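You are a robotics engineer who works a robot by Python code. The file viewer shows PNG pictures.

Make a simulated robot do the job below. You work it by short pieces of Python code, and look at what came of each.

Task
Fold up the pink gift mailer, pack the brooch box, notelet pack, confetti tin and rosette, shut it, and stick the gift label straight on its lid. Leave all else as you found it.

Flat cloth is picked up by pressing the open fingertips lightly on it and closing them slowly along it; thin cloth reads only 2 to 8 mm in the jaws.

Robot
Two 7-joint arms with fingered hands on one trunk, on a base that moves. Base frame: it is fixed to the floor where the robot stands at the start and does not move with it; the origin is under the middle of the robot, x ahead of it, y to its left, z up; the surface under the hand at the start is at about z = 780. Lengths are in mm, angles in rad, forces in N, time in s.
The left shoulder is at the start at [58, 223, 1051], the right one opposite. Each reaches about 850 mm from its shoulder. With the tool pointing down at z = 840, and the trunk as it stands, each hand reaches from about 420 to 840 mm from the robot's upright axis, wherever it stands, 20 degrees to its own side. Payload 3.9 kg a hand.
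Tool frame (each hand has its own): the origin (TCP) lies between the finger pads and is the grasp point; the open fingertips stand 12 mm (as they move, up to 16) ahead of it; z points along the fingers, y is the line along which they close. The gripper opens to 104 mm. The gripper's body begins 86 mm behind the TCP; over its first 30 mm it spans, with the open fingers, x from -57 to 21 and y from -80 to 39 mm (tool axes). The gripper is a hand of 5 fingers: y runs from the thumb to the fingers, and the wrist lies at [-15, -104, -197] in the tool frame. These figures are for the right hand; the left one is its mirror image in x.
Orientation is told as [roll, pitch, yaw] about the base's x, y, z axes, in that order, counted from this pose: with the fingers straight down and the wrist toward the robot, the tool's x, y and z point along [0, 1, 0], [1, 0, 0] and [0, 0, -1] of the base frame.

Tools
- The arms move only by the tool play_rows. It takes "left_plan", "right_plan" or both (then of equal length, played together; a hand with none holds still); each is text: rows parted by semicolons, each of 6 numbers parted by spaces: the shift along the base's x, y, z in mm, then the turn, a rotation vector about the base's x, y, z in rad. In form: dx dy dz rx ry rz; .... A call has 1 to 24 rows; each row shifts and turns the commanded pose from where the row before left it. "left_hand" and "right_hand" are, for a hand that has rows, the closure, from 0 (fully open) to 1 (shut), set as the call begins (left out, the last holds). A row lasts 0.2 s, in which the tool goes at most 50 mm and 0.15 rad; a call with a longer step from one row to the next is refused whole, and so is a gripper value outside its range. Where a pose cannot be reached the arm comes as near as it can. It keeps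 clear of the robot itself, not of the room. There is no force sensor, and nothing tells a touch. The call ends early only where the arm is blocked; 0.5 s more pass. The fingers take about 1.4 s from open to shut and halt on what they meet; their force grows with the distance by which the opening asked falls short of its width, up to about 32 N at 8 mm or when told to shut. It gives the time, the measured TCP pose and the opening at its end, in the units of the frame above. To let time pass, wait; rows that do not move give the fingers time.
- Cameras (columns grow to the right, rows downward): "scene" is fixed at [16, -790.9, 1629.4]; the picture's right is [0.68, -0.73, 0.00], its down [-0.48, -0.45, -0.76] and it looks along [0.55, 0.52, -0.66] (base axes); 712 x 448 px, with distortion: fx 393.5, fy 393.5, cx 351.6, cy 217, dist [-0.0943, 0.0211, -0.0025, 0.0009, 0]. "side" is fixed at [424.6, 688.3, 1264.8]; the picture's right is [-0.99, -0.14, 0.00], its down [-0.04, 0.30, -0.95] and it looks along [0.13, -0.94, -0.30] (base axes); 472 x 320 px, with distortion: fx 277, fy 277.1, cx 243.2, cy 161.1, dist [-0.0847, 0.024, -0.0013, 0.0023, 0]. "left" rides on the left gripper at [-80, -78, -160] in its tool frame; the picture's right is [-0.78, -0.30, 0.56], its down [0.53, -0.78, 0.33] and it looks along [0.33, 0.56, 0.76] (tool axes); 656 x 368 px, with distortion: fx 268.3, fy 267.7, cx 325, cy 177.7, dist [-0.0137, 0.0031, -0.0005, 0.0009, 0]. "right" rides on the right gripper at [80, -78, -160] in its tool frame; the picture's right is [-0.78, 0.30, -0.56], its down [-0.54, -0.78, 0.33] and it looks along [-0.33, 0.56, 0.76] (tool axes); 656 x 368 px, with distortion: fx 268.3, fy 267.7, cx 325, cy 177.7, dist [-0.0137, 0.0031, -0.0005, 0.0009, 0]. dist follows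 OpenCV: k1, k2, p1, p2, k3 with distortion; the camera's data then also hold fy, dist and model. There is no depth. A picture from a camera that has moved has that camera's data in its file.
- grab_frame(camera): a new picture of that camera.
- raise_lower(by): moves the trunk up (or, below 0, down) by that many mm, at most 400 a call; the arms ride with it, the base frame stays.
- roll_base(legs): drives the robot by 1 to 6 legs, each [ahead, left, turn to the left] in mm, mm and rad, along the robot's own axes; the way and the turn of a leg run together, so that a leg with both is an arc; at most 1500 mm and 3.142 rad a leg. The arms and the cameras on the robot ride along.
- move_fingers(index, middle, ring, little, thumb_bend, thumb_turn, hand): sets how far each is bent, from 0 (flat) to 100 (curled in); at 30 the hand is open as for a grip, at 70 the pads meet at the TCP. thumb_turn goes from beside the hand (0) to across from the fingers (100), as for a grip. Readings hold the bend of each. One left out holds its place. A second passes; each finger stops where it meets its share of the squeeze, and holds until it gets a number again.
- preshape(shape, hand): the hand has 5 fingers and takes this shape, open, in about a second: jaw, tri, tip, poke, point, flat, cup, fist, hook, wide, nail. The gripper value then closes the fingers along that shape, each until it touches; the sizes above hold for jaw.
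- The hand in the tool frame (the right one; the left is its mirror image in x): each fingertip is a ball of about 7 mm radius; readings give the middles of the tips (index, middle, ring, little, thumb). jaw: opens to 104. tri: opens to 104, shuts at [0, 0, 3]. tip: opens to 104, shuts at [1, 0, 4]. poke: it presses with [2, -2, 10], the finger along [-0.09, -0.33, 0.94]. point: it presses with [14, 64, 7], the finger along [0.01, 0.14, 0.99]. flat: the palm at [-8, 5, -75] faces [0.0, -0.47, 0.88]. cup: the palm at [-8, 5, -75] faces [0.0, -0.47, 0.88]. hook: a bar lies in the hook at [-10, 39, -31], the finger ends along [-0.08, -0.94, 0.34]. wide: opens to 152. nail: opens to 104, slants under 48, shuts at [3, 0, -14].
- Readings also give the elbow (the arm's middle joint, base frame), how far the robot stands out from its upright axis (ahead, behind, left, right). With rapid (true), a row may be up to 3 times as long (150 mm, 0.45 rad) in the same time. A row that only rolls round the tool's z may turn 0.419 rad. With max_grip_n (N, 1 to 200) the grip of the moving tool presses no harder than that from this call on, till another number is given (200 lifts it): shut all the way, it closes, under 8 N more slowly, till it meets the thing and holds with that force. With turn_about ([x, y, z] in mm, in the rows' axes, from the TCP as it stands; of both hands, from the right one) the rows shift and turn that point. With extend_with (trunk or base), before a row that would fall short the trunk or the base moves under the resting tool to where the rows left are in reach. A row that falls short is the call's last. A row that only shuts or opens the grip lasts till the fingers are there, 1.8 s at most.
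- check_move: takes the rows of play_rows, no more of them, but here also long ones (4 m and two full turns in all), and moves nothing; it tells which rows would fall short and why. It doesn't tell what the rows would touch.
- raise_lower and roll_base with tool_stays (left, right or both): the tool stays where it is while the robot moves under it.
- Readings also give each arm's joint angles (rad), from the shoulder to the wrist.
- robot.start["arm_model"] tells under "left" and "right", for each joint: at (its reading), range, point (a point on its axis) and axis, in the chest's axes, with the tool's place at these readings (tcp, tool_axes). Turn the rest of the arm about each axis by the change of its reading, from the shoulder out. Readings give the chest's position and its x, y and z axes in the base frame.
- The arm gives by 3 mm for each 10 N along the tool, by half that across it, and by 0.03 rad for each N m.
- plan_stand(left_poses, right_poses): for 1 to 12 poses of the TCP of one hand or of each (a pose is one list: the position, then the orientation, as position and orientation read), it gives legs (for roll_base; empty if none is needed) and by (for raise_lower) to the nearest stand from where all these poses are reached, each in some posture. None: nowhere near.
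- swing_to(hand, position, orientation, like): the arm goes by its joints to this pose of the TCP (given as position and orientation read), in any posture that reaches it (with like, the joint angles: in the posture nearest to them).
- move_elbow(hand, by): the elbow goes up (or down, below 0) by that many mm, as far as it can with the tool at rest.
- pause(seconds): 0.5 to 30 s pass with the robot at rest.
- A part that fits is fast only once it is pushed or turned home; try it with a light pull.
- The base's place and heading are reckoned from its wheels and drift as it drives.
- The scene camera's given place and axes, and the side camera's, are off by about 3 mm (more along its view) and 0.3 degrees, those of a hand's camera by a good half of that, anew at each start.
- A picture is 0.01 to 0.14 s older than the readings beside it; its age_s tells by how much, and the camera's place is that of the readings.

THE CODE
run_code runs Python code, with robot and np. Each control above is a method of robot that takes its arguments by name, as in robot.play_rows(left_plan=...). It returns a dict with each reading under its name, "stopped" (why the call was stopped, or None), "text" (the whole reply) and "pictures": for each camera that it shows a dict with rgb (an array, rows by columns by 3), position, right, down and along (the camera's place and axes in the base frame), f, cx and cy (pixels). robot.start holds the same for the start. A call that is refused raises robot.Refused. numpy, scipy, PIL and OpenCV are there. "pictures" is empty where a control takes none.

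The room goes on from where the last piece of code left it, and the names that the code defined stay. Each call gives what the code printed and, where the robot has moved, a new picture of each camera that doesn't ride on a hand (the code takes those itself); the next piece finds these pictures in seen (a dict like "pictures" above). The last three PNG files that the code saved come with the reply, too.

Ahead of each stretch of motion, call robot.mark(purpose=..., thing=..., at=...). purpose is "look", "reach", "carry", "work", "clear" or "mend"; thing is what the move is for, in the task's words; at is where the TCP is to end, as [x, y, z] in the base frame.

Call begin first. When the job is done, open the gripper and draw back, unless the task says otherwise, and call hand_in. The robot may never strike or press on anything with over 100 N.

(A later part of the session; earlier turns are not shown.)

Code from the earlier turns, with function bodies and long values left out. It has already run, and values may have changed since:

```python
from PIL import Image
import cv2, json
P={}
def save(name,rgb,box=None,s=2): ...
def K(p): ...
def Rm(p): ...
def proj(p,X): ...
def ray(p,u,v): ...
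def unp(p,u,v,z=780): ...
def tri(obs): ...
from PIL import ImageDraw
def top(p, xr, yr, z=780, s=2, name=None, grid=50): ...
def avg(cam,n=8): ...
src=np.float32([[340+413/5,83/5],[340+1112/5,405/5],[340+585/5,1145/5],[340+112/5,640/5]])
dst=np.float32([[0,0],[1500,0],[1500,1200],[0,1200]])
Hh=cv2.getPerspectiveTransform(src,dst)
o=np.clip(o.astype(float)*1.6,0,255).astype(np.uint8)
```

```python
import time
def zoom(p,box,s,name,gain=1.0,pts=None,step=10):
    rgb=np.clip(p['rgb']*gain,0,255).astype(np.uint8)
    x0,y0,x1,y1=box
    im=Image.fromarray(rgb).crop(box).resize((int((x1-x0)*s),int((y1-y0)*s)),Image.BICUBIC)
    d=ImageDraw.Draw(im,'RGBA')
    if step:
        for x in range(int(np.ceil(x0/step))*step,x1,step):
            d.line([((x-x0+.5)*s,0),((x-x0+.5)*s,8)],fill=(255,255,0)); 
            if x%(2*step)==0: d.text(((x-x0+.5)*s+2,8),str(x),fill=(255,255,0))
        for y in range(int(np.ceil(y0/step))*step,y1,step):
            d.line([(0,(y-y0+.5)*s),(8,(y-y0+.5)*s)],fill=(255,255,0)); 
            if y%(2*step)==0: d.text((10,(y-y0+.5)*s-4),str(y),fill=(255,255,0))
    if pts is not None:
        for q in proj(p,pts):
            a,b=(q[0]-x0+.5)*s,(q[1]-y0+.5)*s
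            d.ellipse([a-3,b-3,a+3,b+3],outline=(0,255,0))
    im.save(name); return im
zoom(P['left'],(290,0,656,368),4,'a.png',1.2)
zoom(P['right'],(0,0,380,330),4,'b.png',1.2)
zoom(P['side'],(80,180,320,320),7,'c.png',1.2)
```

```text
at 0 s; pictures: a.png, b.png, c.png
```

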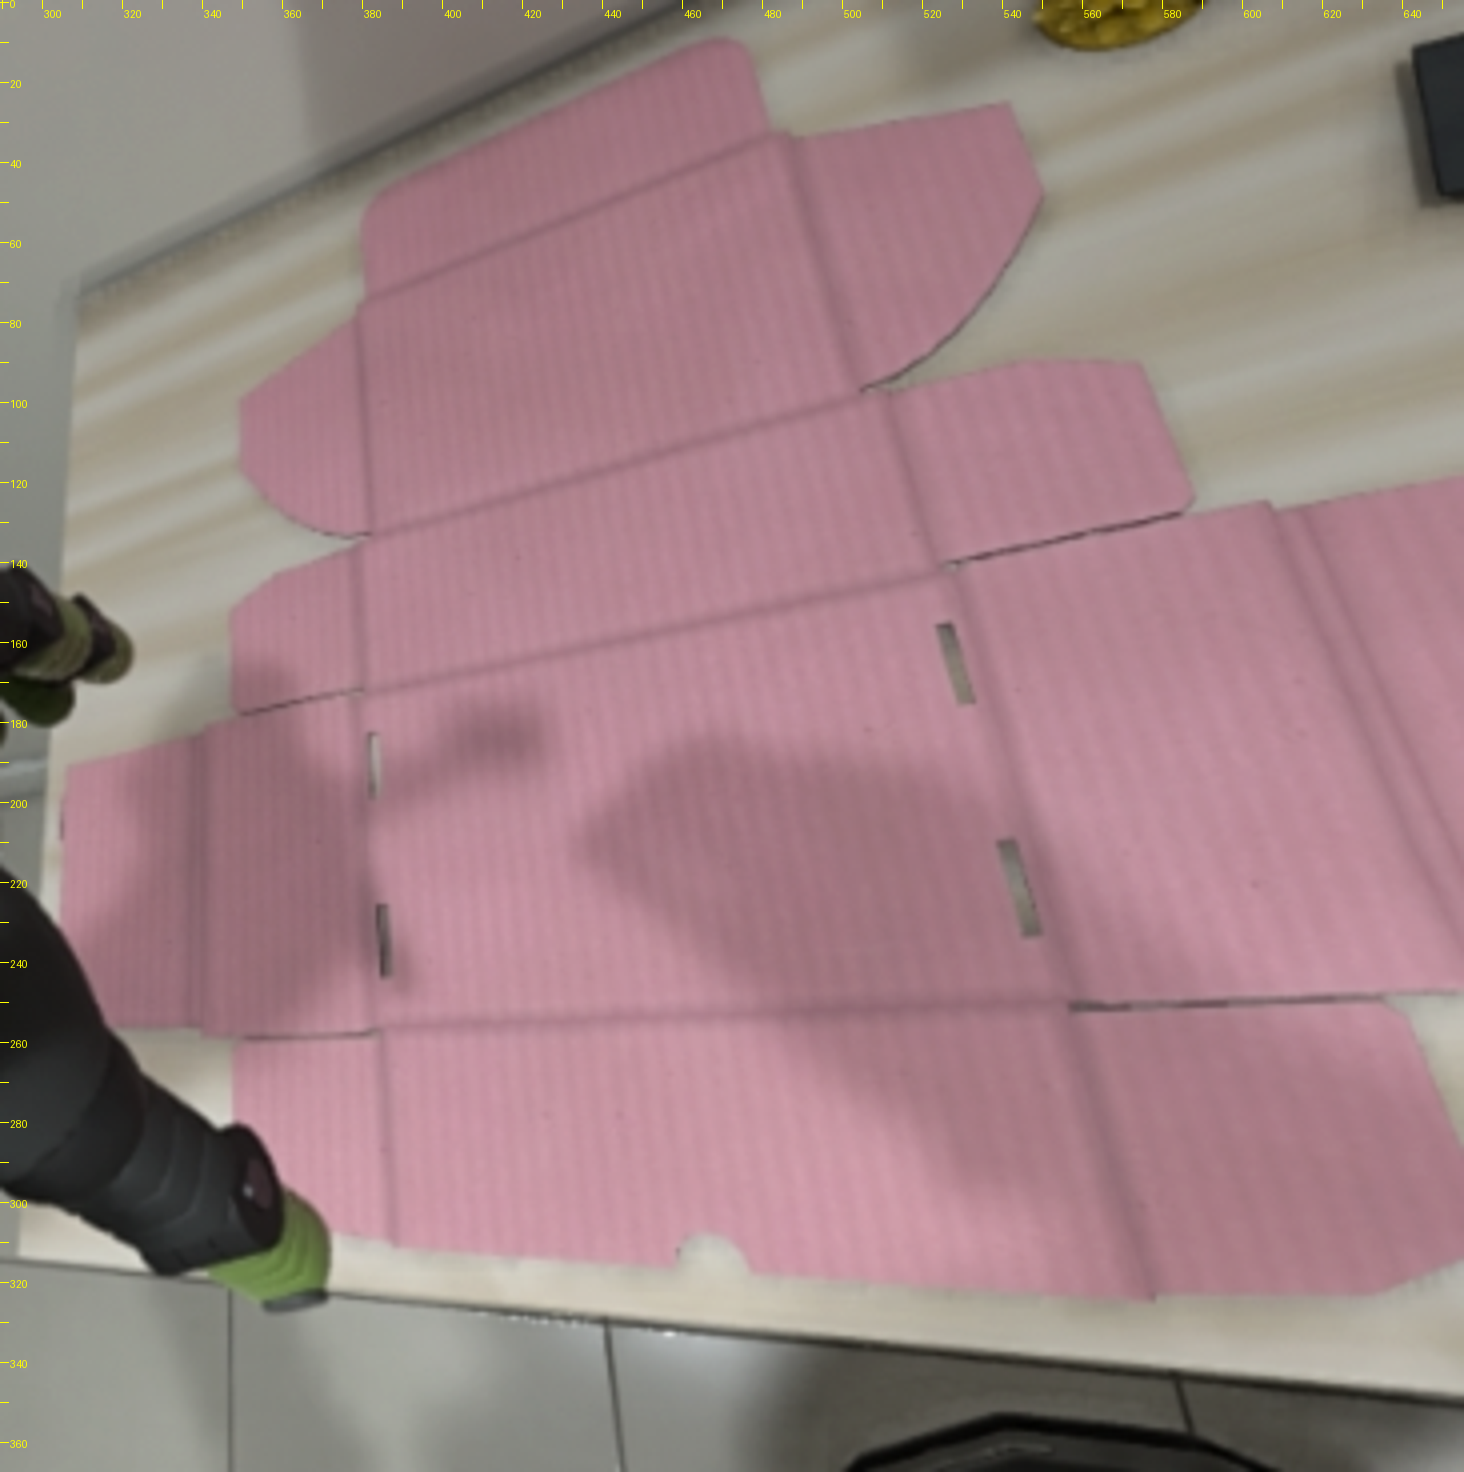

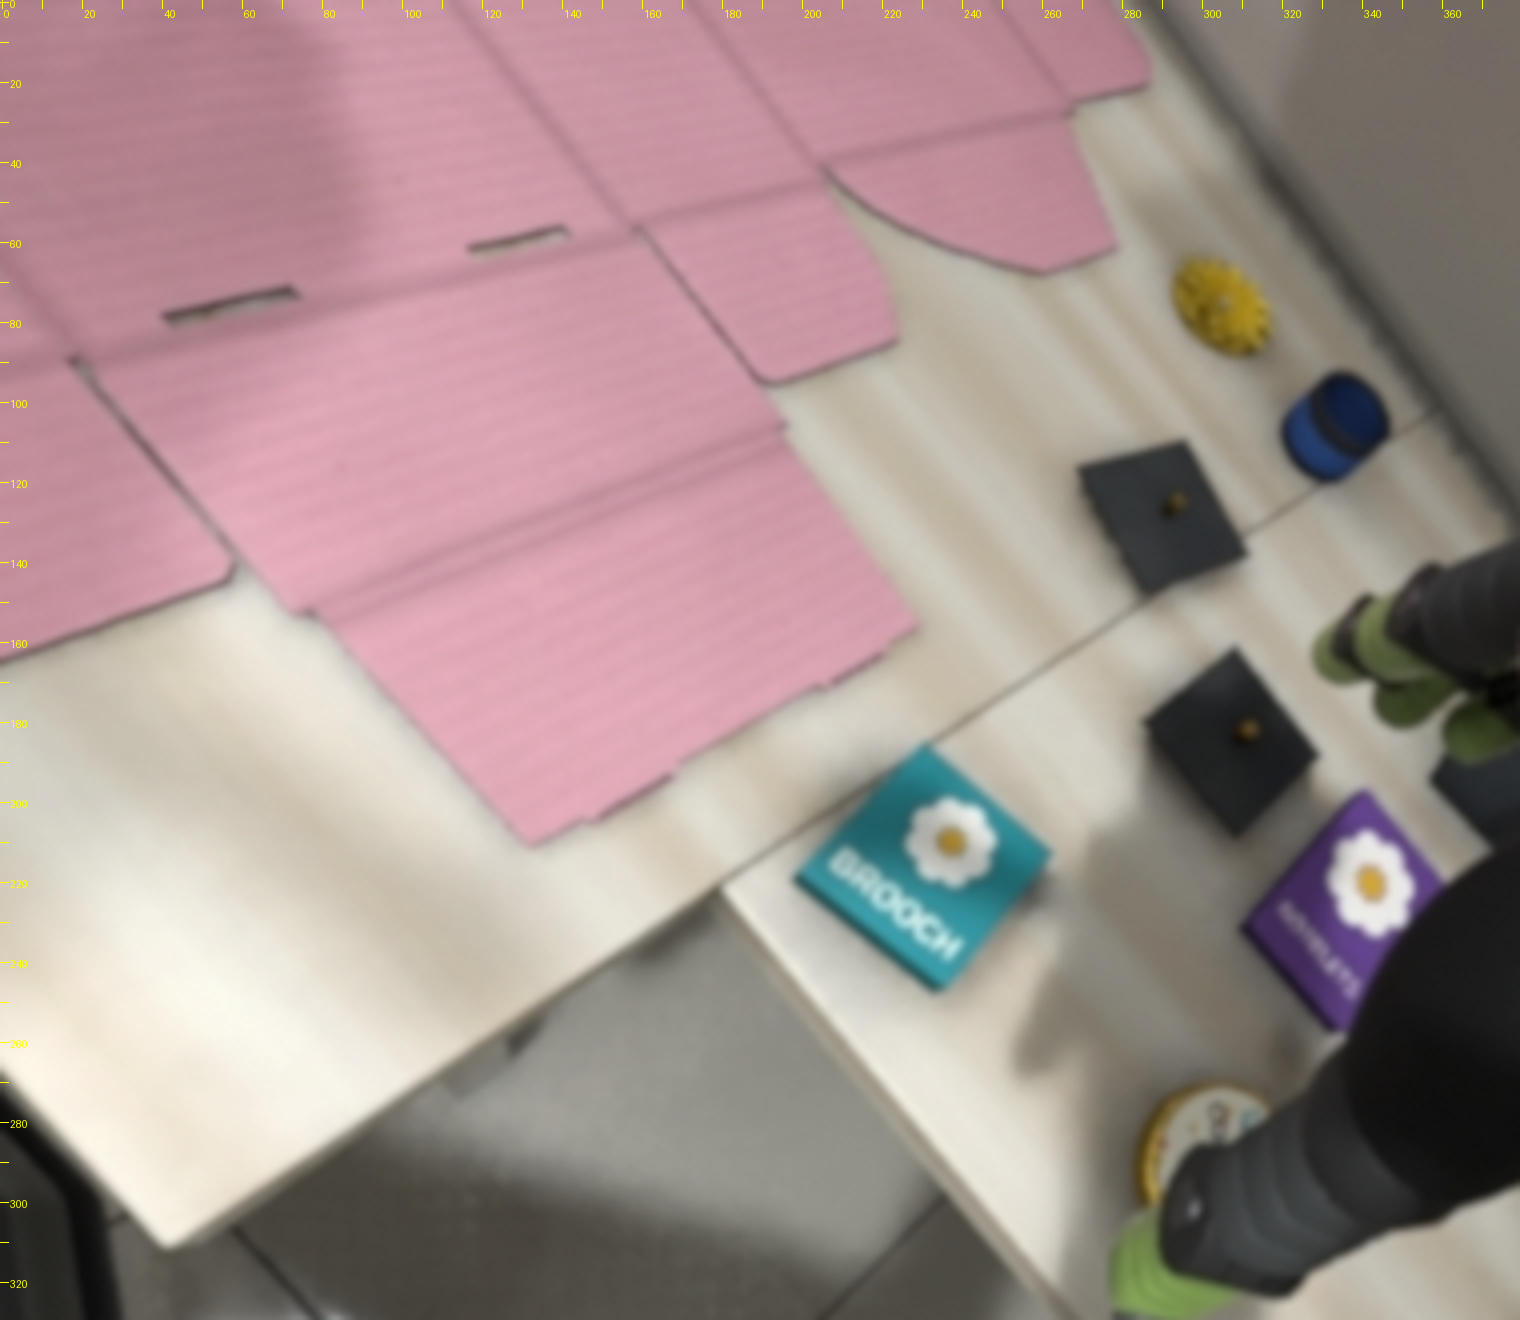

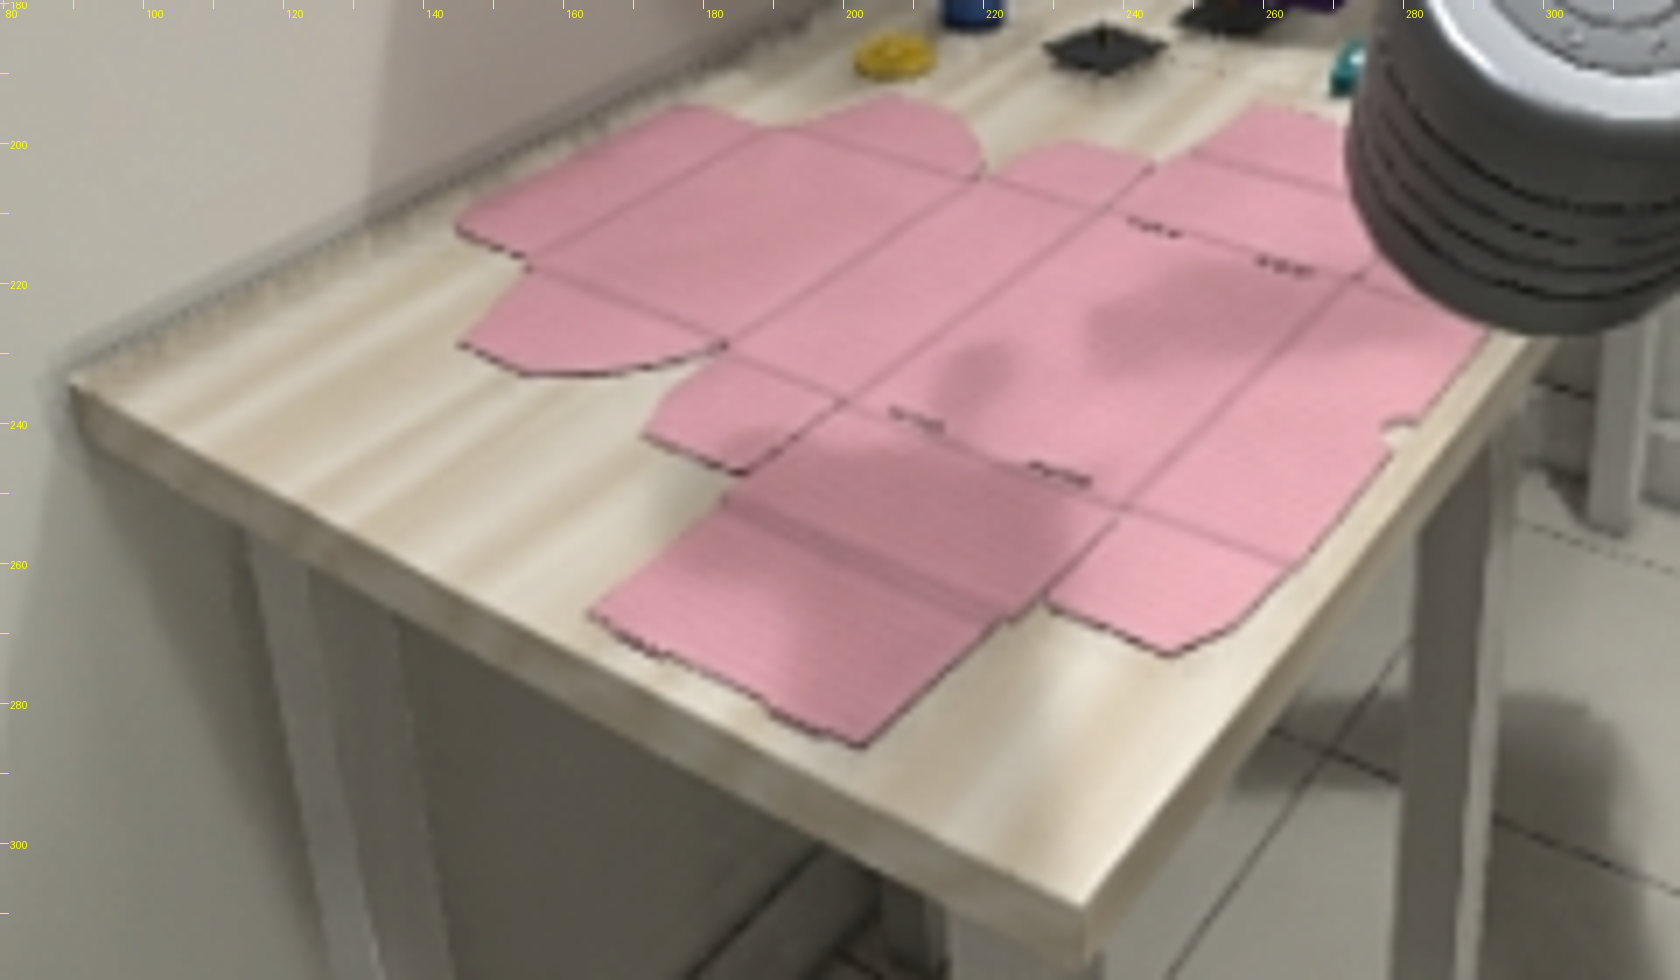

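```python
def Lp(a,b): return (P['left'],290+a/4-.5,b/4-.5)
def Rp(a,b): return (P['right'],a/4-.5,b/4-.5)
def Sp(a,b): return (P['side'],80+a/7-.5,180+b/7-.5)
pts={'slotRb':[Lp(955,663),Rp(518,240),Sp(1153,228)],
'slotRf':[Lp(1019,887),Rp(232,306),Sp(1285,267)],
'slotLb':[Lp(375,765),Sp(917,420)],
'slotLf':[Lp(383,940),Sp(1059,473)],
'dustRtip':[Lp(1010,102),Rp(1117,247)],
'dustRtip2':[Lp(1044,193),Rp(1043,271)],
'earRb':[Lp(1141,363),Rp(898,341)],
'sideRb':[Lp(1270,501),Rp(788,427)],
'dustLtip':[Lp(240,400),Sp(458,342)],
'innerLb':[Lp(68,768),Sp(588,611)],
'tabBL':[Lp(80,297),Sp(72,382)],
'frontL':[Lp(395,1246),Sp(1300,568)],
}
for k,o in pts.items():
    X,e=tri(o); print(k,X.round(1),e)
    if len(o)==3: print('   LR',tri(o[:2])[0].round(1))
zoom(P['scene'],(220,160,460,330),6,'a.png',1.3)
zoom(P['scene'],(330,0,580,260),5,'b.png',1.3)
zoom(P['side'],(130,20,290,200),7,'c.png',1.3)
```

```text
slotRb [ 546.2 -196.1  784.9] [array([ 0.8, -0.5]), array([-0., -1.]), array([0.2, 0.3])]
   LR [ 547.  -195.7  782. ]
slotRf [ 476.4 -167.1  784. ] [array([1.2, 0. ]), array([-0. , -1.2]), array([0.1, 0.3])]
   LR [ 477.1 -166.4  781. ]
slotLb [623.8  -8.4 786.4] [array([0., 0.]), array([-0., -0.])]
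slotLf [555.8  21.  786.8] [array([-0.1, -0.1]), array([0.1, 0. ])]
dustRtip [ 725.6 -341.   782.2] [array([ 0. , -0.3]), array([-0.2,  0.1])]
dustRtip2 [ 683.5 -322.8  781.7] [array([ 0. , -0.5]), array([-0.4,  0.2])]
earRb [ 606.7 -298.1  780.1] [array([-0. , -0.1]), array([-0.1,  0.1])]
sideRb [ 546.3 -289.4  779.3] [array([-0. , -0.3]), array([-0.2,  0.1])]
dustLtip [850.1 -34.4 786.7] [array([-0.1, -0.2]), array([0.1, 0.1])]
innerLb [713.7 134.1 786.5] [array([-0.1, -0.1]), array([0.1, 0.1])]
tabBL [1015.8   22.   783.3] [array([0.3, 0.5]), array([-0.2, -0.3])]
frontL [454.1  66.3 785.3] [array([0.2, 0.4]), array([-0.2, -0. ])]
at 0 s; pictures: a.png, b.png, c.png
```

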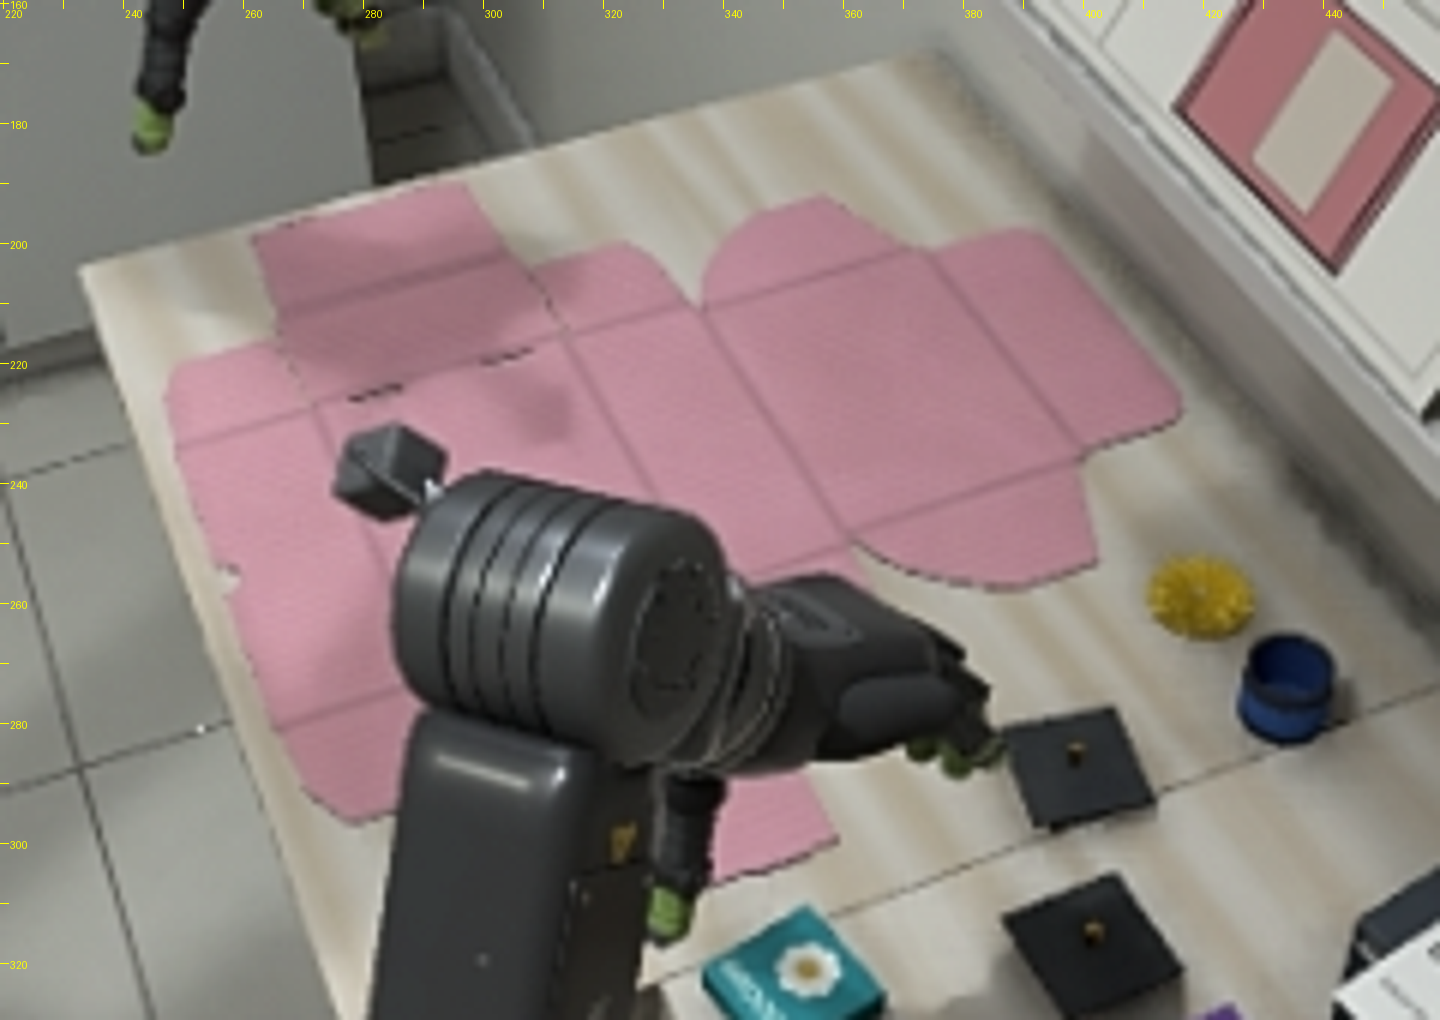

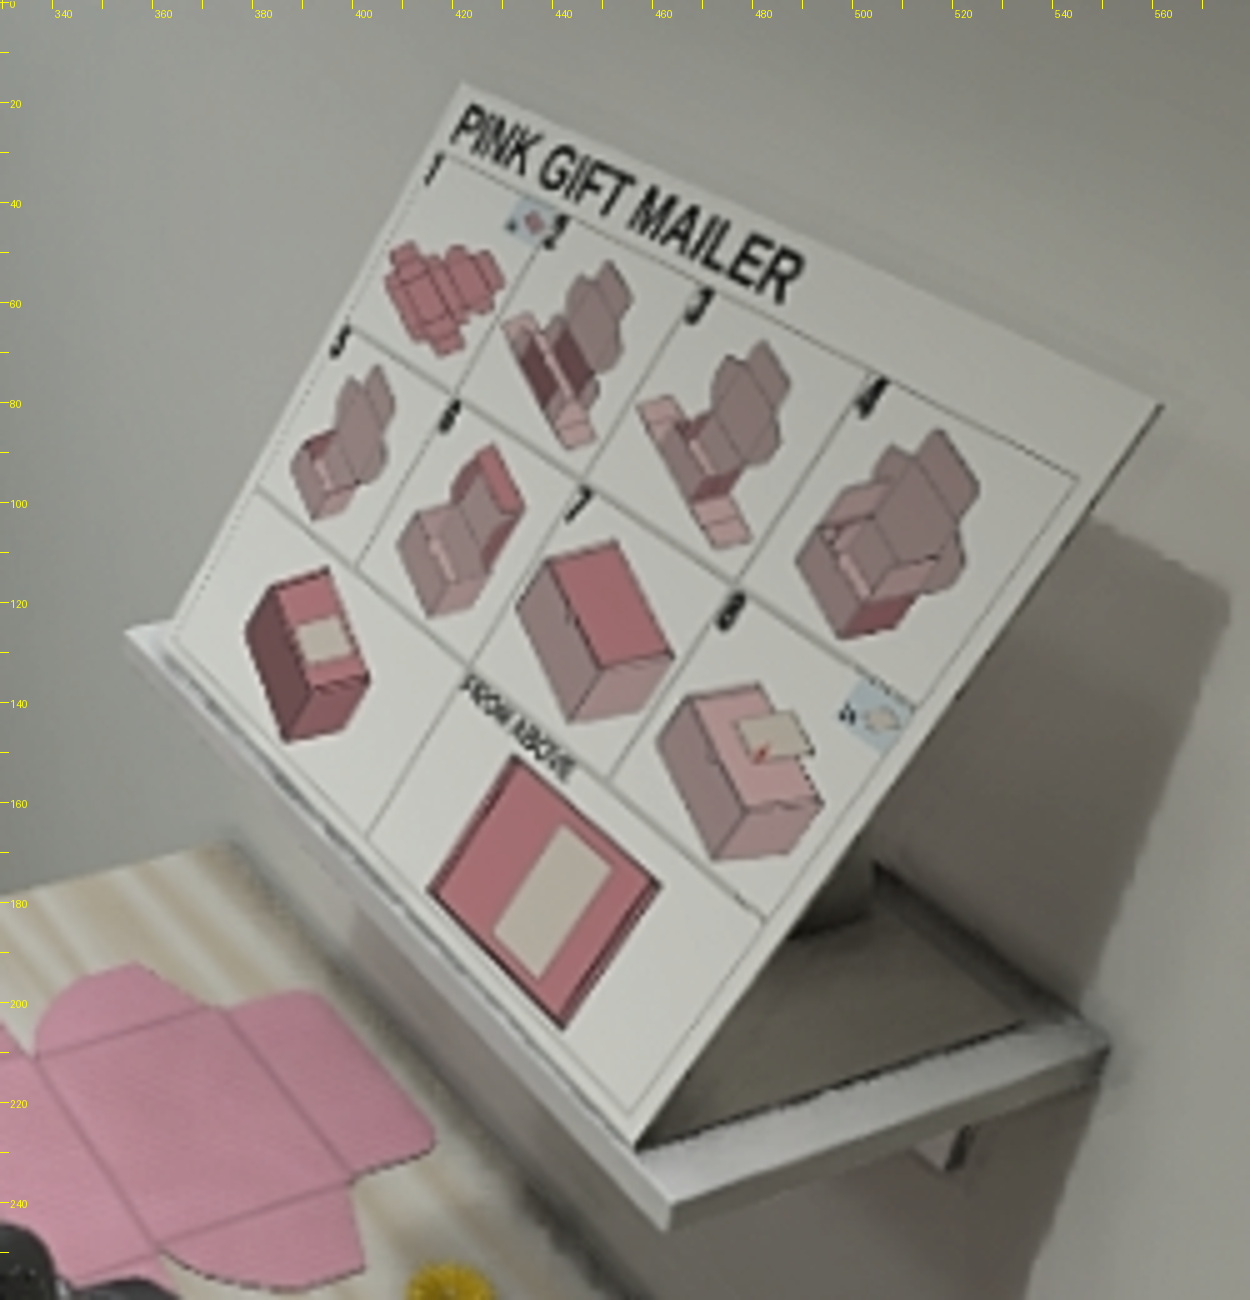

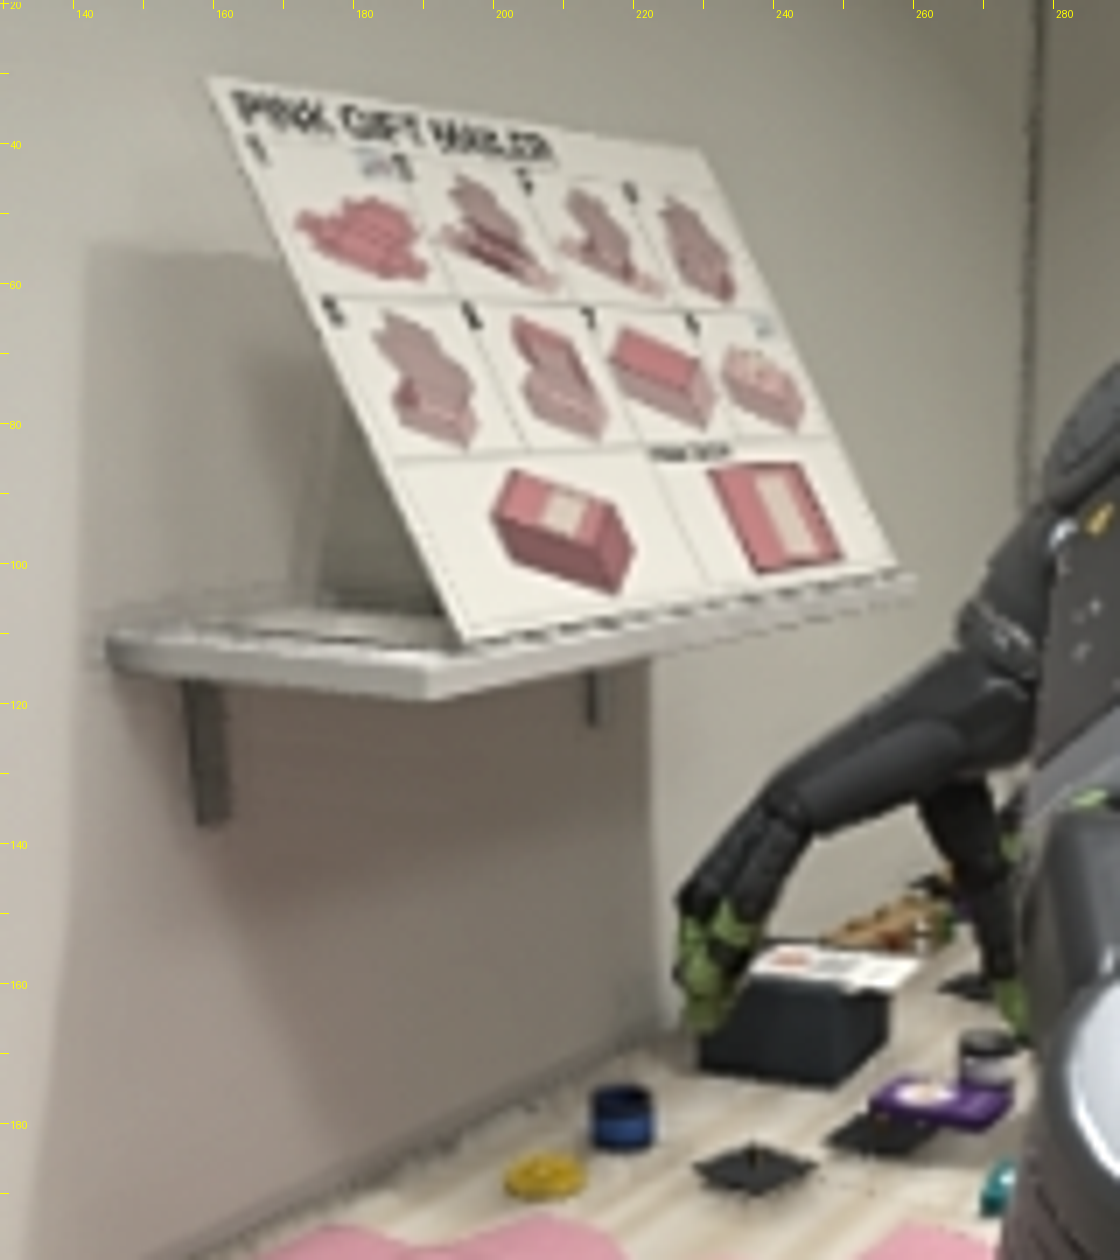

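```python
from scipy.spatial.transform import Rotation as Rot
from scipy.optimize import least_squares
def Cp(a,b): return (P['scene'],220+a/6-.5,160+b/6-.5)
pts['slotLb'].append(Cp(507,355)); pts['slotLf'].append(Cp(375,393))
pts['dustRtip'].append(Cp(1097,563)); pts['dustLtip'].append(Cp(825,194)); pts['innerLb'].append(Cp(465,183))
pts['frontL'].append(Cp(177,447))
pts['innerRb']=[Rp(921,625),Cp(840,840)]
pts['lidFR']=[Lp(790,135),Rp(1075,111),Cp(1080,457),Sp(775,128)]
pts['lidFL']=[Lp(357,308),Cp(912,248),Sp(528,268)]
pts['frontR']=[Lp(1155,1299),Cp(278,728)]
pts['baseFL']=[Lp(380,1030),Cp(313,407),Sp(1125,509)]
pts['baseBL']=[Lp(360,692),Cp(565,333),Sp(843,402)]
pts['baseBR']=[Lp(950,568),Rp(637,231),Sp(1108,208)]
pts['baseFR']=[Lp(1072,1003),Rp(73,358),Sp(1358,277)]
pts['tabFL']=[Cp(78,270),Sp(1085,905)]
cams=['scene','side','left','right']
def adj(p,x):
    q=dict(p); R=Rot.from_rotvec(x[3:6]).as_matrix()
    q['position']=p['position']+x[:3]
    for k in ['right','down','along']: q[k]=R@p[k]
    return q
names=list(pts)
X0=np.array([tri(pts[k])[0] for k in names])
def res(x):
    C={id(P[c]):adj(P[c],x[6*i:6*i+6]) for i,c in enumerate(cams)}
    XY=x[24:-1].reshape(-1,2); zt=x[-1]; r=[]
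    for k,xy in zip(names,XY):
        z=zt+(0 if k.startswith('tab') else 1.5)
        for p,u,v in pts[k]:
            r+=list((proj(C[id(p)],[*xy,z])[0]-[u,v])/0.4)
    for i,c in enumerate(cams):
        sp,sr=(3,0.005) if i<2 else (1.8,0.004)
        r+=list(x[6*i:6*i+3]/sp)+list(x[6*i+3:6*i+6]/sr)
    r.append((zt-780)/3)
    return np.array(r)
sol=least_squares(res,np.r_[np.zeros(24),X0[:,:2].ravel(),780],loss='soft_l1')
x=sol.x; print('table z',x[-1],'rms',np.sqrt(np.mean(res(x)**2)))
CORR={c:x[6*i:6*i+6] for i,c in enumerate(cams)}
for c in cams: print(c,CORR[c][:3].round(1),CORR[c][3:].round(4))
XY=dict(zip(names,x[24:-1].reshape(-1,2)))
for k in names: print(k,XY[k].round(1))
for a,b in [('baseFL','baseFR'),('baseBL','baseBR'),('lidFL','lidFR'),('frontL','frontR'),('tabFL','tabBL'),('frontL','baseBL'),('frontR','baseBR')]:
    d=XY[b]-XY[a]; print(a,b,np.linalg.norm(d).round(1),np.degrees(np.arctan2(d[1],d[0])).round(2))
```

```text
table z 781.8091040474345 rms 0.7052811401517467
scene [-0.7 -0.8  4.2] [ 0.0033 -0.0021 -0.0002]
side [-1.2 -0.6 -1.5] [ 0.001  -0.0012 -0.0013]
left [-0.5 -0.4  0.5] [-0.002   0.0042 -0.001 ]
right [ 1.5  1.  -2.3] [ 0.0008  0.0035 -0.0004]
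slotRb [ 544.4 -196.7]
slotRf [ 474.8 -167.7]
slotLb [622.8  -9.2]
slotLf [554.4  20.6]
dustRtip [ 720.8 -340.8]
dustRtip2 [ 679.1 -322.7]
earRb [ 602.4 -297.9]
sideRb [ 542.5 -289.2]
dustLtip [849.8 -36.1]
innerLb [712.9 132.8]
tabBL [1014.2   20.3]
frontL [452.7  65.8]
innerRb [ 504.8 -361.9]
lidFR [ 773.8 -289.3]
lidFL [ 848.9 -110. ]
frontR [ 370.8 -128.1]
baseFL [523.8  37.4]
baseBL [657.6 -18.2]
baseBR [ 573.7 -215.7]
baseFR [ 440.5 -158. ]
tabFL [506.7 237.1]
baseFL baseFR 212.4 -113.09
baseBL baseBR 214.5 -113.01
lidFL lidFR 194.4 -112.73
frontL frontR 210.5 -112.9
tabFL tabBL 551.9 -23.13
frontL baseBL 221.4 -22.31
frontR baseBR 221.0 -23.33
at 0 s; pictures: none, as the robot has not moved
```

```python
TH=np.radians(-23.0)
RT=Rot.from_euler('z',TH).as_matrix()  # T -> base
def T2B(p): return np.array(p,float)@RT.T
def B2T(p): return np.array(p,float)@RT
def toT(p):
    q=dict(p)
    for k in ['position','right','down','along']: q[k]=B2T(p[k])
    return q
def fix(p,c):
    if c in('scene','side'): return toT(adj(p,CORR[c]))
    return toT(p)
Q={c:toT(adj(P[c],CORR[c])) for c in cams}
Q0=dict(Q)
for k in names: print(k,B2T([*XY[k],0]).round(1)[:2])
top(Q['left'],(350,950),(-170,450),z=783,name='t1.png',s=2.4,grid=20)
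top(Q['right'],(350,950),(-420,200),z=783,name='t2.png',s=2.4,grid=20)
def S2(a,b): return (Q['side'],130+a/7-.5,20+b/7-.5)
def C2(a,b): return (Q['scene'],330+a/5-.5,b/5-.5)
print('shelf L top',tri([S2(428,672),C2(125,632)]))
print('shelf R top',tri([S2(915,578),C2(672,1203)]))
print('board TL',tri([S2(207,77),C2(461,82)]))
print('board TR',tri([S2(700,150),C2(1160,403)]))
print('board BL',tri([S2(465,642),C2(168,630)]))
print('board BR',tri([S2(897,567),C2(635,1143)]))
print('shelf bottom L', unp(Q['side'],130+428/7-.5,20+700/7-.5,1080))
```

```text
slotRb [577.9  31.7]
slotRf [502.6  31.2]
slotLb [576.9 234.9]
slotLf [502.3 235.6]
dustRtip [796.7 -32.1]
dustRtip2 [751.2 -31.7]
earRb [670.9 -38.8]
sideRb [612.4 -54.2]
dustLtip [796.4 298.8]
innerLb [604.3 400.8]
tabBL [925.7 415. ]
frontL [391.  237.5]
innerRb [ 606.1 -135.9]
lidFR [825.3  36.1]
lidFL [824.4 230.4]
frontR [391.4  27. ]
baseFL [467.5 239.1]
baseBL [612.4 240.1]
baseBR [612.4  25.7]
baseFR [467.2  26.7]
tabFL [373.8 416.3]
shelf L top (array([ 713.23134535,  138.29731471, 1136.68581979]), [array([-0.4, -0.5]), array([-0.3,  0.7])])
shelf R top (array([ 716.40806658, -338.57729034, 1136.09063149]), [array([-0.3, -0.3]), array([-0.5,  0.9])])
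board TL (array([ 866.33826387,  101.22592067, 1404.22225398]), [array([-0.2, -0.8]), array([-0. ,  1.2])])
board TR (array([ 864.46650461, -315.6703435 , 1404.71660652]), [array([-0.1, -0.4]), array([-0.3,  1.2])])
board BL (array([ 721.38526438,  105.08629115, 1148.48535609]), [array([-0.9, -1.4]), array([-0.7,  2. ])])
board BR (array([ 716.12756818, -313.36706599, 1145.09315747]), [array([-0.3, -0.3]), array([-0.5,  0.8])])
shelf bottom L [ 890.39795291  -60.00780177 1080.        ]
at 0 s; pictures: t1.png, t2.png
```

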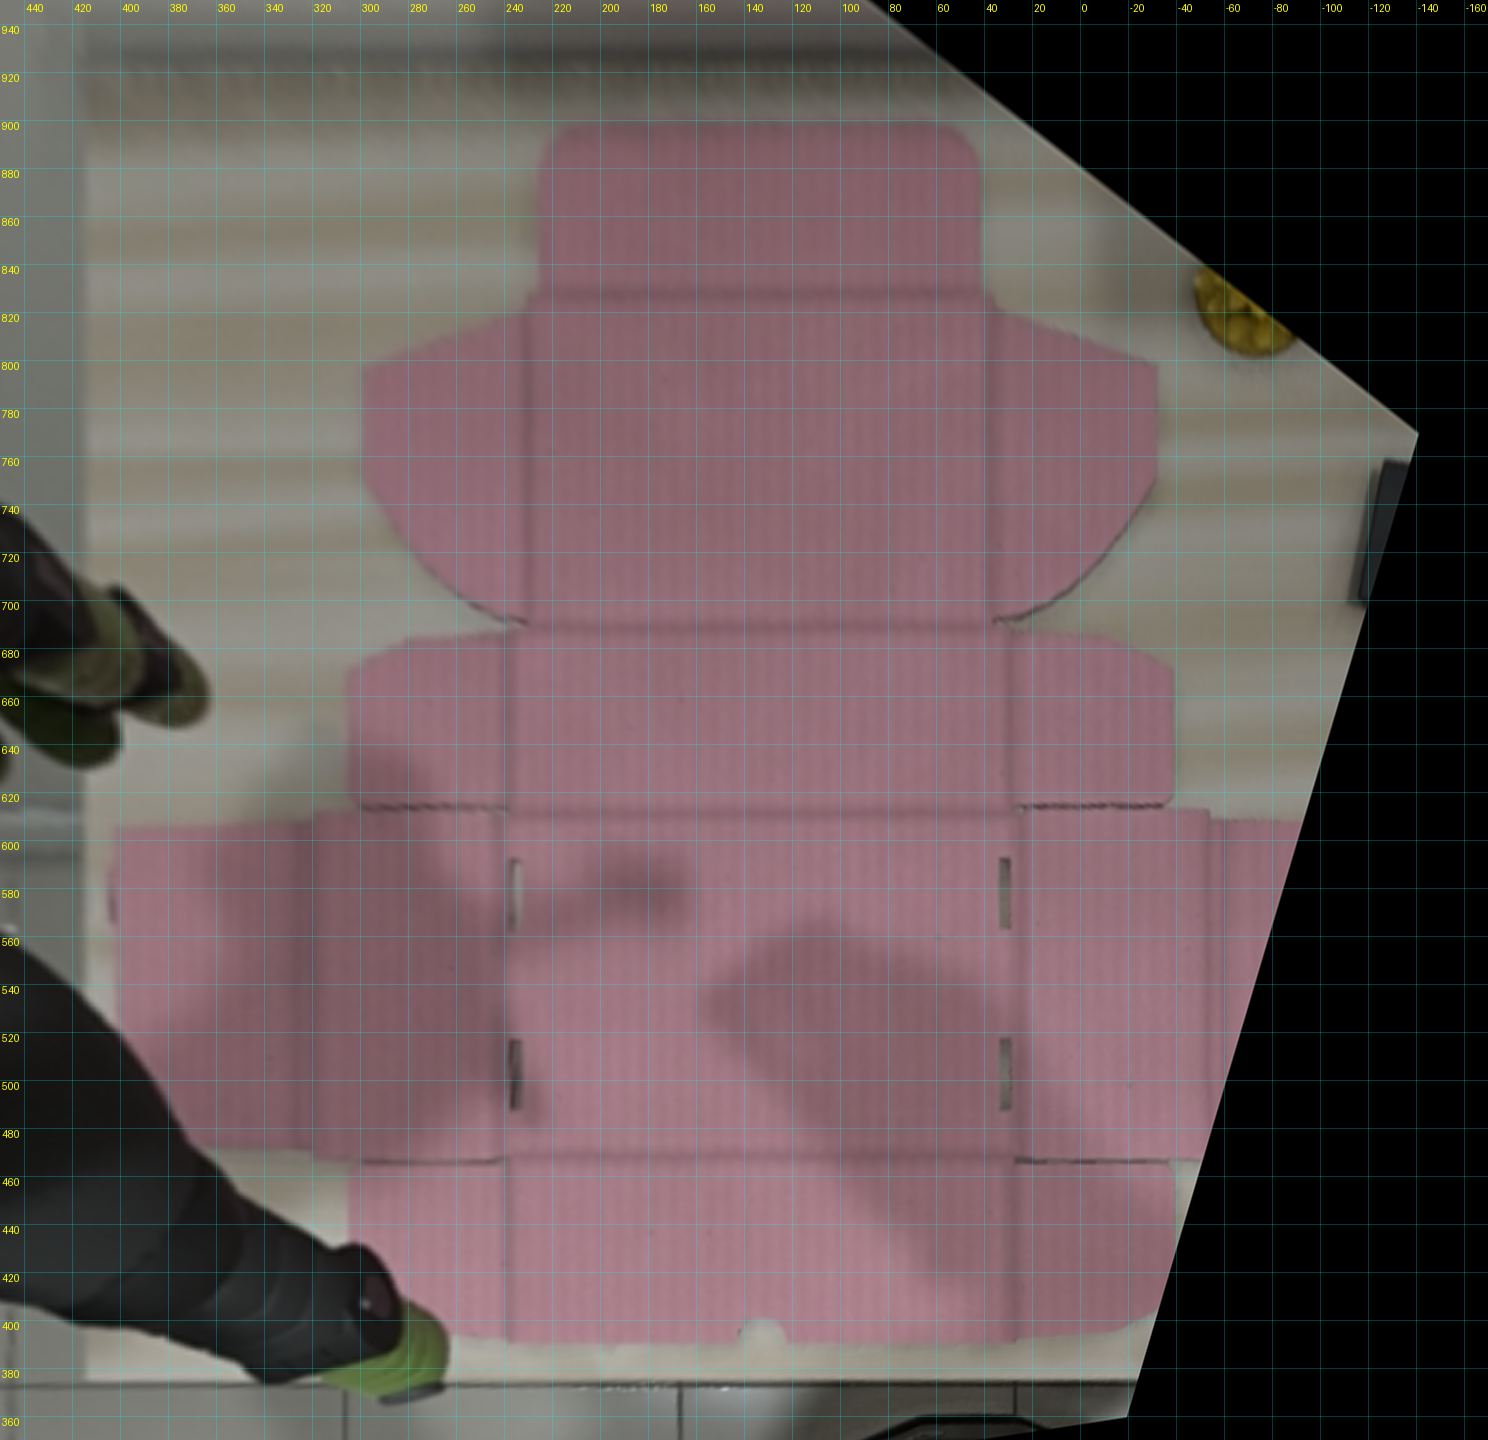

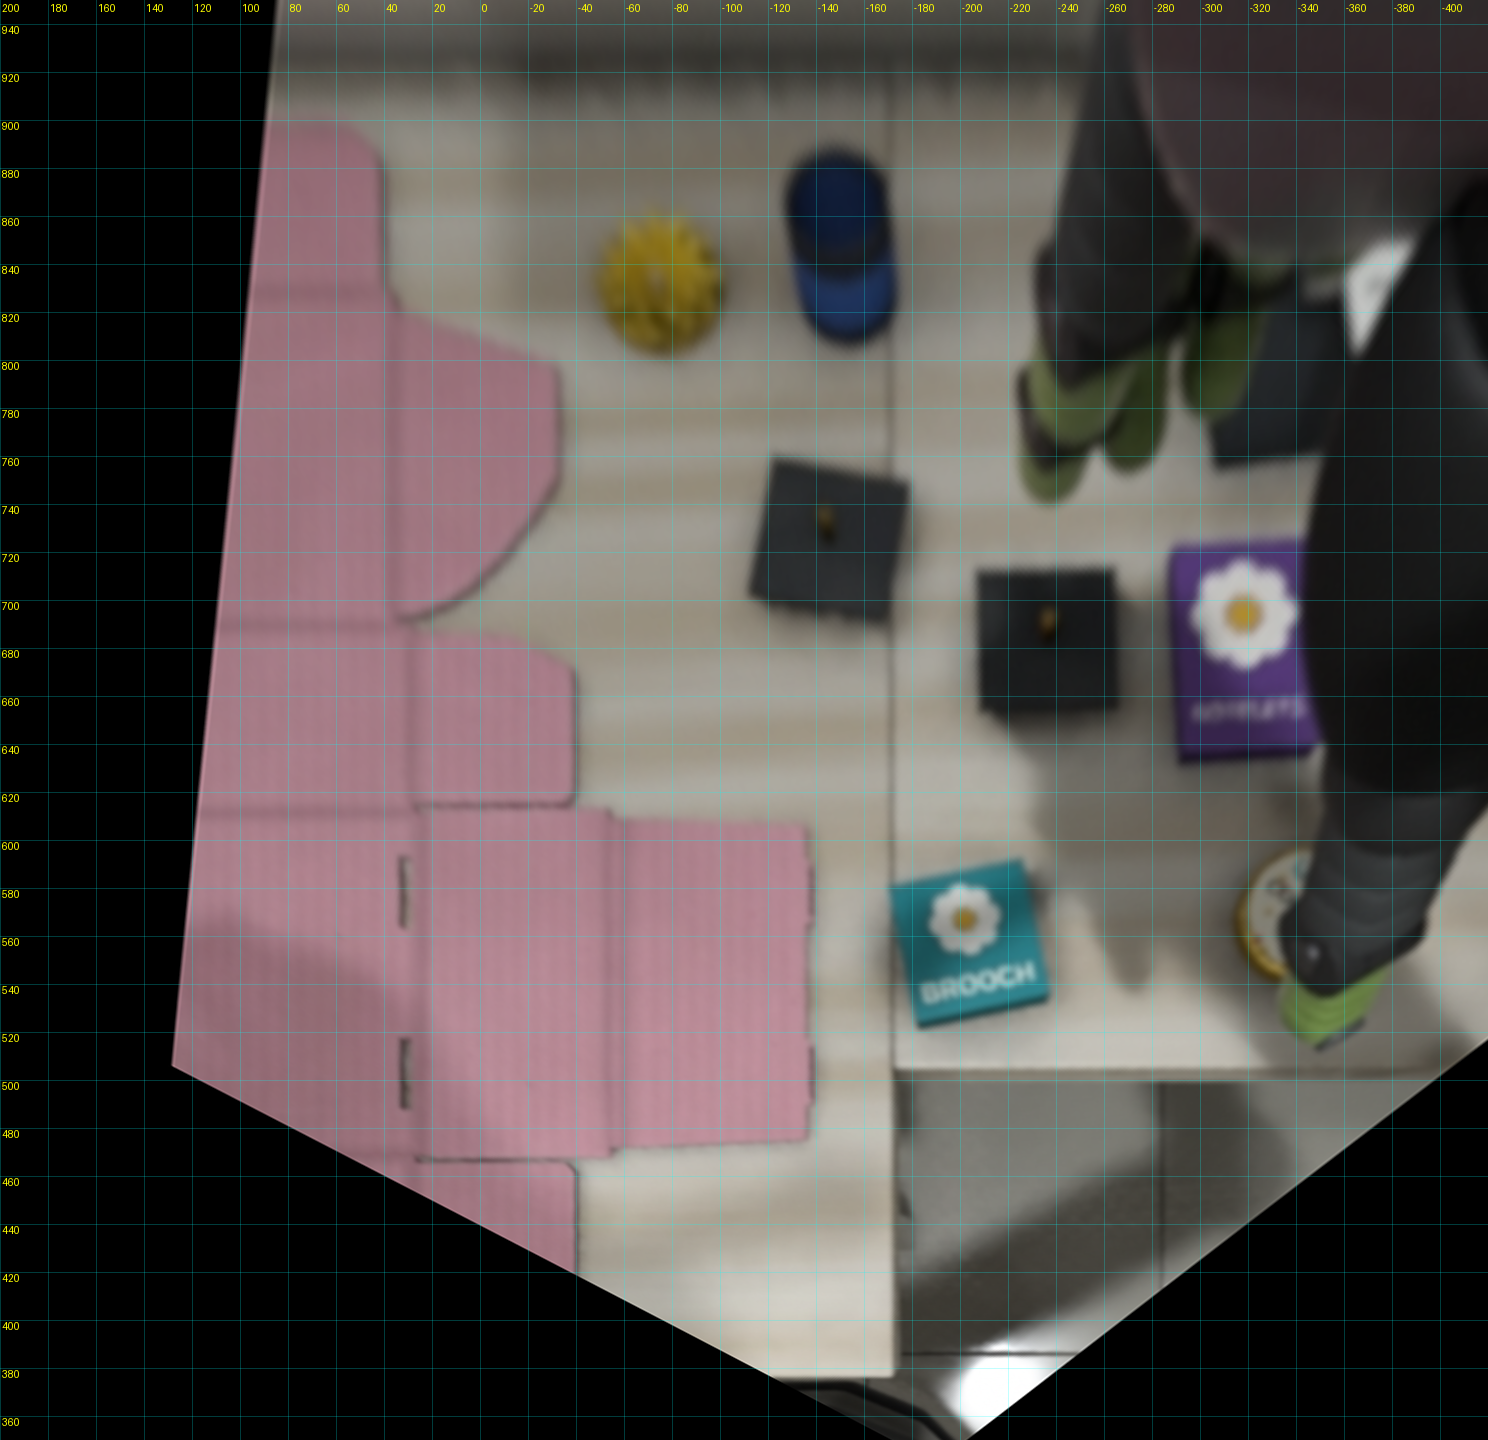

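```python
AM=robot.start['arm_model']
R0=np.array([[0,1,0],[1,0,0],[0,0,-1.]]).T   # tool axes (columns) at zero orientation
def ori2R(o): return Rot.from_euler('xyz',o).as_matrix()@R0
def R2ori(R): return Rot.from_matrix(R@R0.T).as_euler('xyz')
def fk(side,q):
    m=AM[side]; R=np.eye(3); t=np.zeros(3); pts=[]; axs=[]
    for i in range(7):
        a=np.array(m['axis'][i]);a=a/np.linalg.norm(a); p=np.array(m['point'][i])
        pts.append(R@p+t); axs.append(R@a)
        Ri=Rot.from_rotvec(a*(q[i]-m['at'][i])).as_matrix()
        t=R@(p-Ri@p)+t; R=R@Ri
    return R@np.array(m['tcp'])+t, R@np.array(m['tool_axes']).T, np.array(pts), np.array(axs)
st=robot.start
CH0=(np.array(st['chest position']),np.array(st['chest axes']).T)
for s in ['left','right']:
    p,R,pp,ax=fk(s,st[s+'_joint angles'])
    print(CH0[0]+CH0[1]@p, st[s+'_position'], (CH0[0]+pp@CH0[1].T).round(0))
    print('tool-frame joint pts',((pp-p)@R).round(0)[4:], (ax@R).round(2)[4:])
def ik(side,p,R,q0,ch,w=0.02,qref=None):
    pc=ch[1].T@(np.array(p)-ch[0]); Rc=ch[1].T@R
    rg=np.array(AM[side]['range']); qref=np.array(q0) if qref is None else np.array(qref)
    def f(q):
        a,B,_,_=fk(side,q)
        return np.r_[(a-pc)/100,Rot.from_matrix(B@Rc.T).as_rotvec(),w*(q-qref)]
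    s=least_squares(f,np.clip(q0,rg[:,0]+.01,rg[:,1]-.01),bounds=(rg[:,0],rg[:,1]),max_nfev=60)
    r=f(s.x); return s.x,np.linalg.norm(r[:3])*100,np.linalg.norm(r[3:6])
def HR(yaw,pitch=0,roll=0):
    # hand orientation in T frame, degrees: yaw to the left, pitch>0 raises the fingers forward, roll about the heading
    return Rot.from_euler('ZYX',[yaw,-pitch,0],degrees=True).as_matrix()@Rot.from_euler('X',roll,degrees=True).as_matrix()@R0
print(HR(0,30).round(2))
for z in (0,200,350,450): print(z,unp(Q['left'],540,353,z).round(0),unp(Q['right'],20,300,z).round(0))
```

```text
[ 491.81502137  -12.92639346 1036.0475093 ] [495.7, -15.2, 1035.7] [[  56.  154. 1050.]
 [  56.  223. 1050.]
 [ 153.  240. 1056.]
 [ 380.  263. 1078.]
 [ 396.  180. 1130.]
 [ 388.    3. 1233.]
 [ 421.    2. 1189.]]
tool-frame joint pts [[ 193.  -96.  -94.]
 [  15. -104. -197.]
 [  15.  -71. -153.]] [[ 0.86  0.04  0.5 ]
 [-0.3  -0.76  0.57]
 [-0.   -0.6  -0.8 ]]
[ 389.34769178 -434.79482574  971.39519521] [392.9, -437.3, 969.5] [[  56. -153. 1050.]
 [  56. -223. 1050.]
 [  66. -313. 1013.]
 [ 104. -527.  938.]
 [ 168. -515. 1012.]
 [ 285. -450. 1168.]
 [ 318. -450. 1125.]]
tool-frame joint pts [[ -80. -221.  -41.]
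 [ -15. -104. -197.]
 [ -15.  -71. -153.]] [[ 0.31  0.57 -0.76]
 [-0.95  0.26 -0.2 ]
 [-0.    0.6   0.8 ]]
[[ 0.    0.87  0.5 ]
 [ 1.    0.    0.  ]
 [ 0.    0.5  -0.87]]
0 [243.  50.   0.] [238. -38.   0.]
200 [273.  54. 200.] [272. -68. 200.]
350 [296.  57. 350.] [298. -90. 350.]
450 [310.  59. 450.] [ 315. -105.  450.]
at 0 s; pictures: none, as the robot has not moved
```

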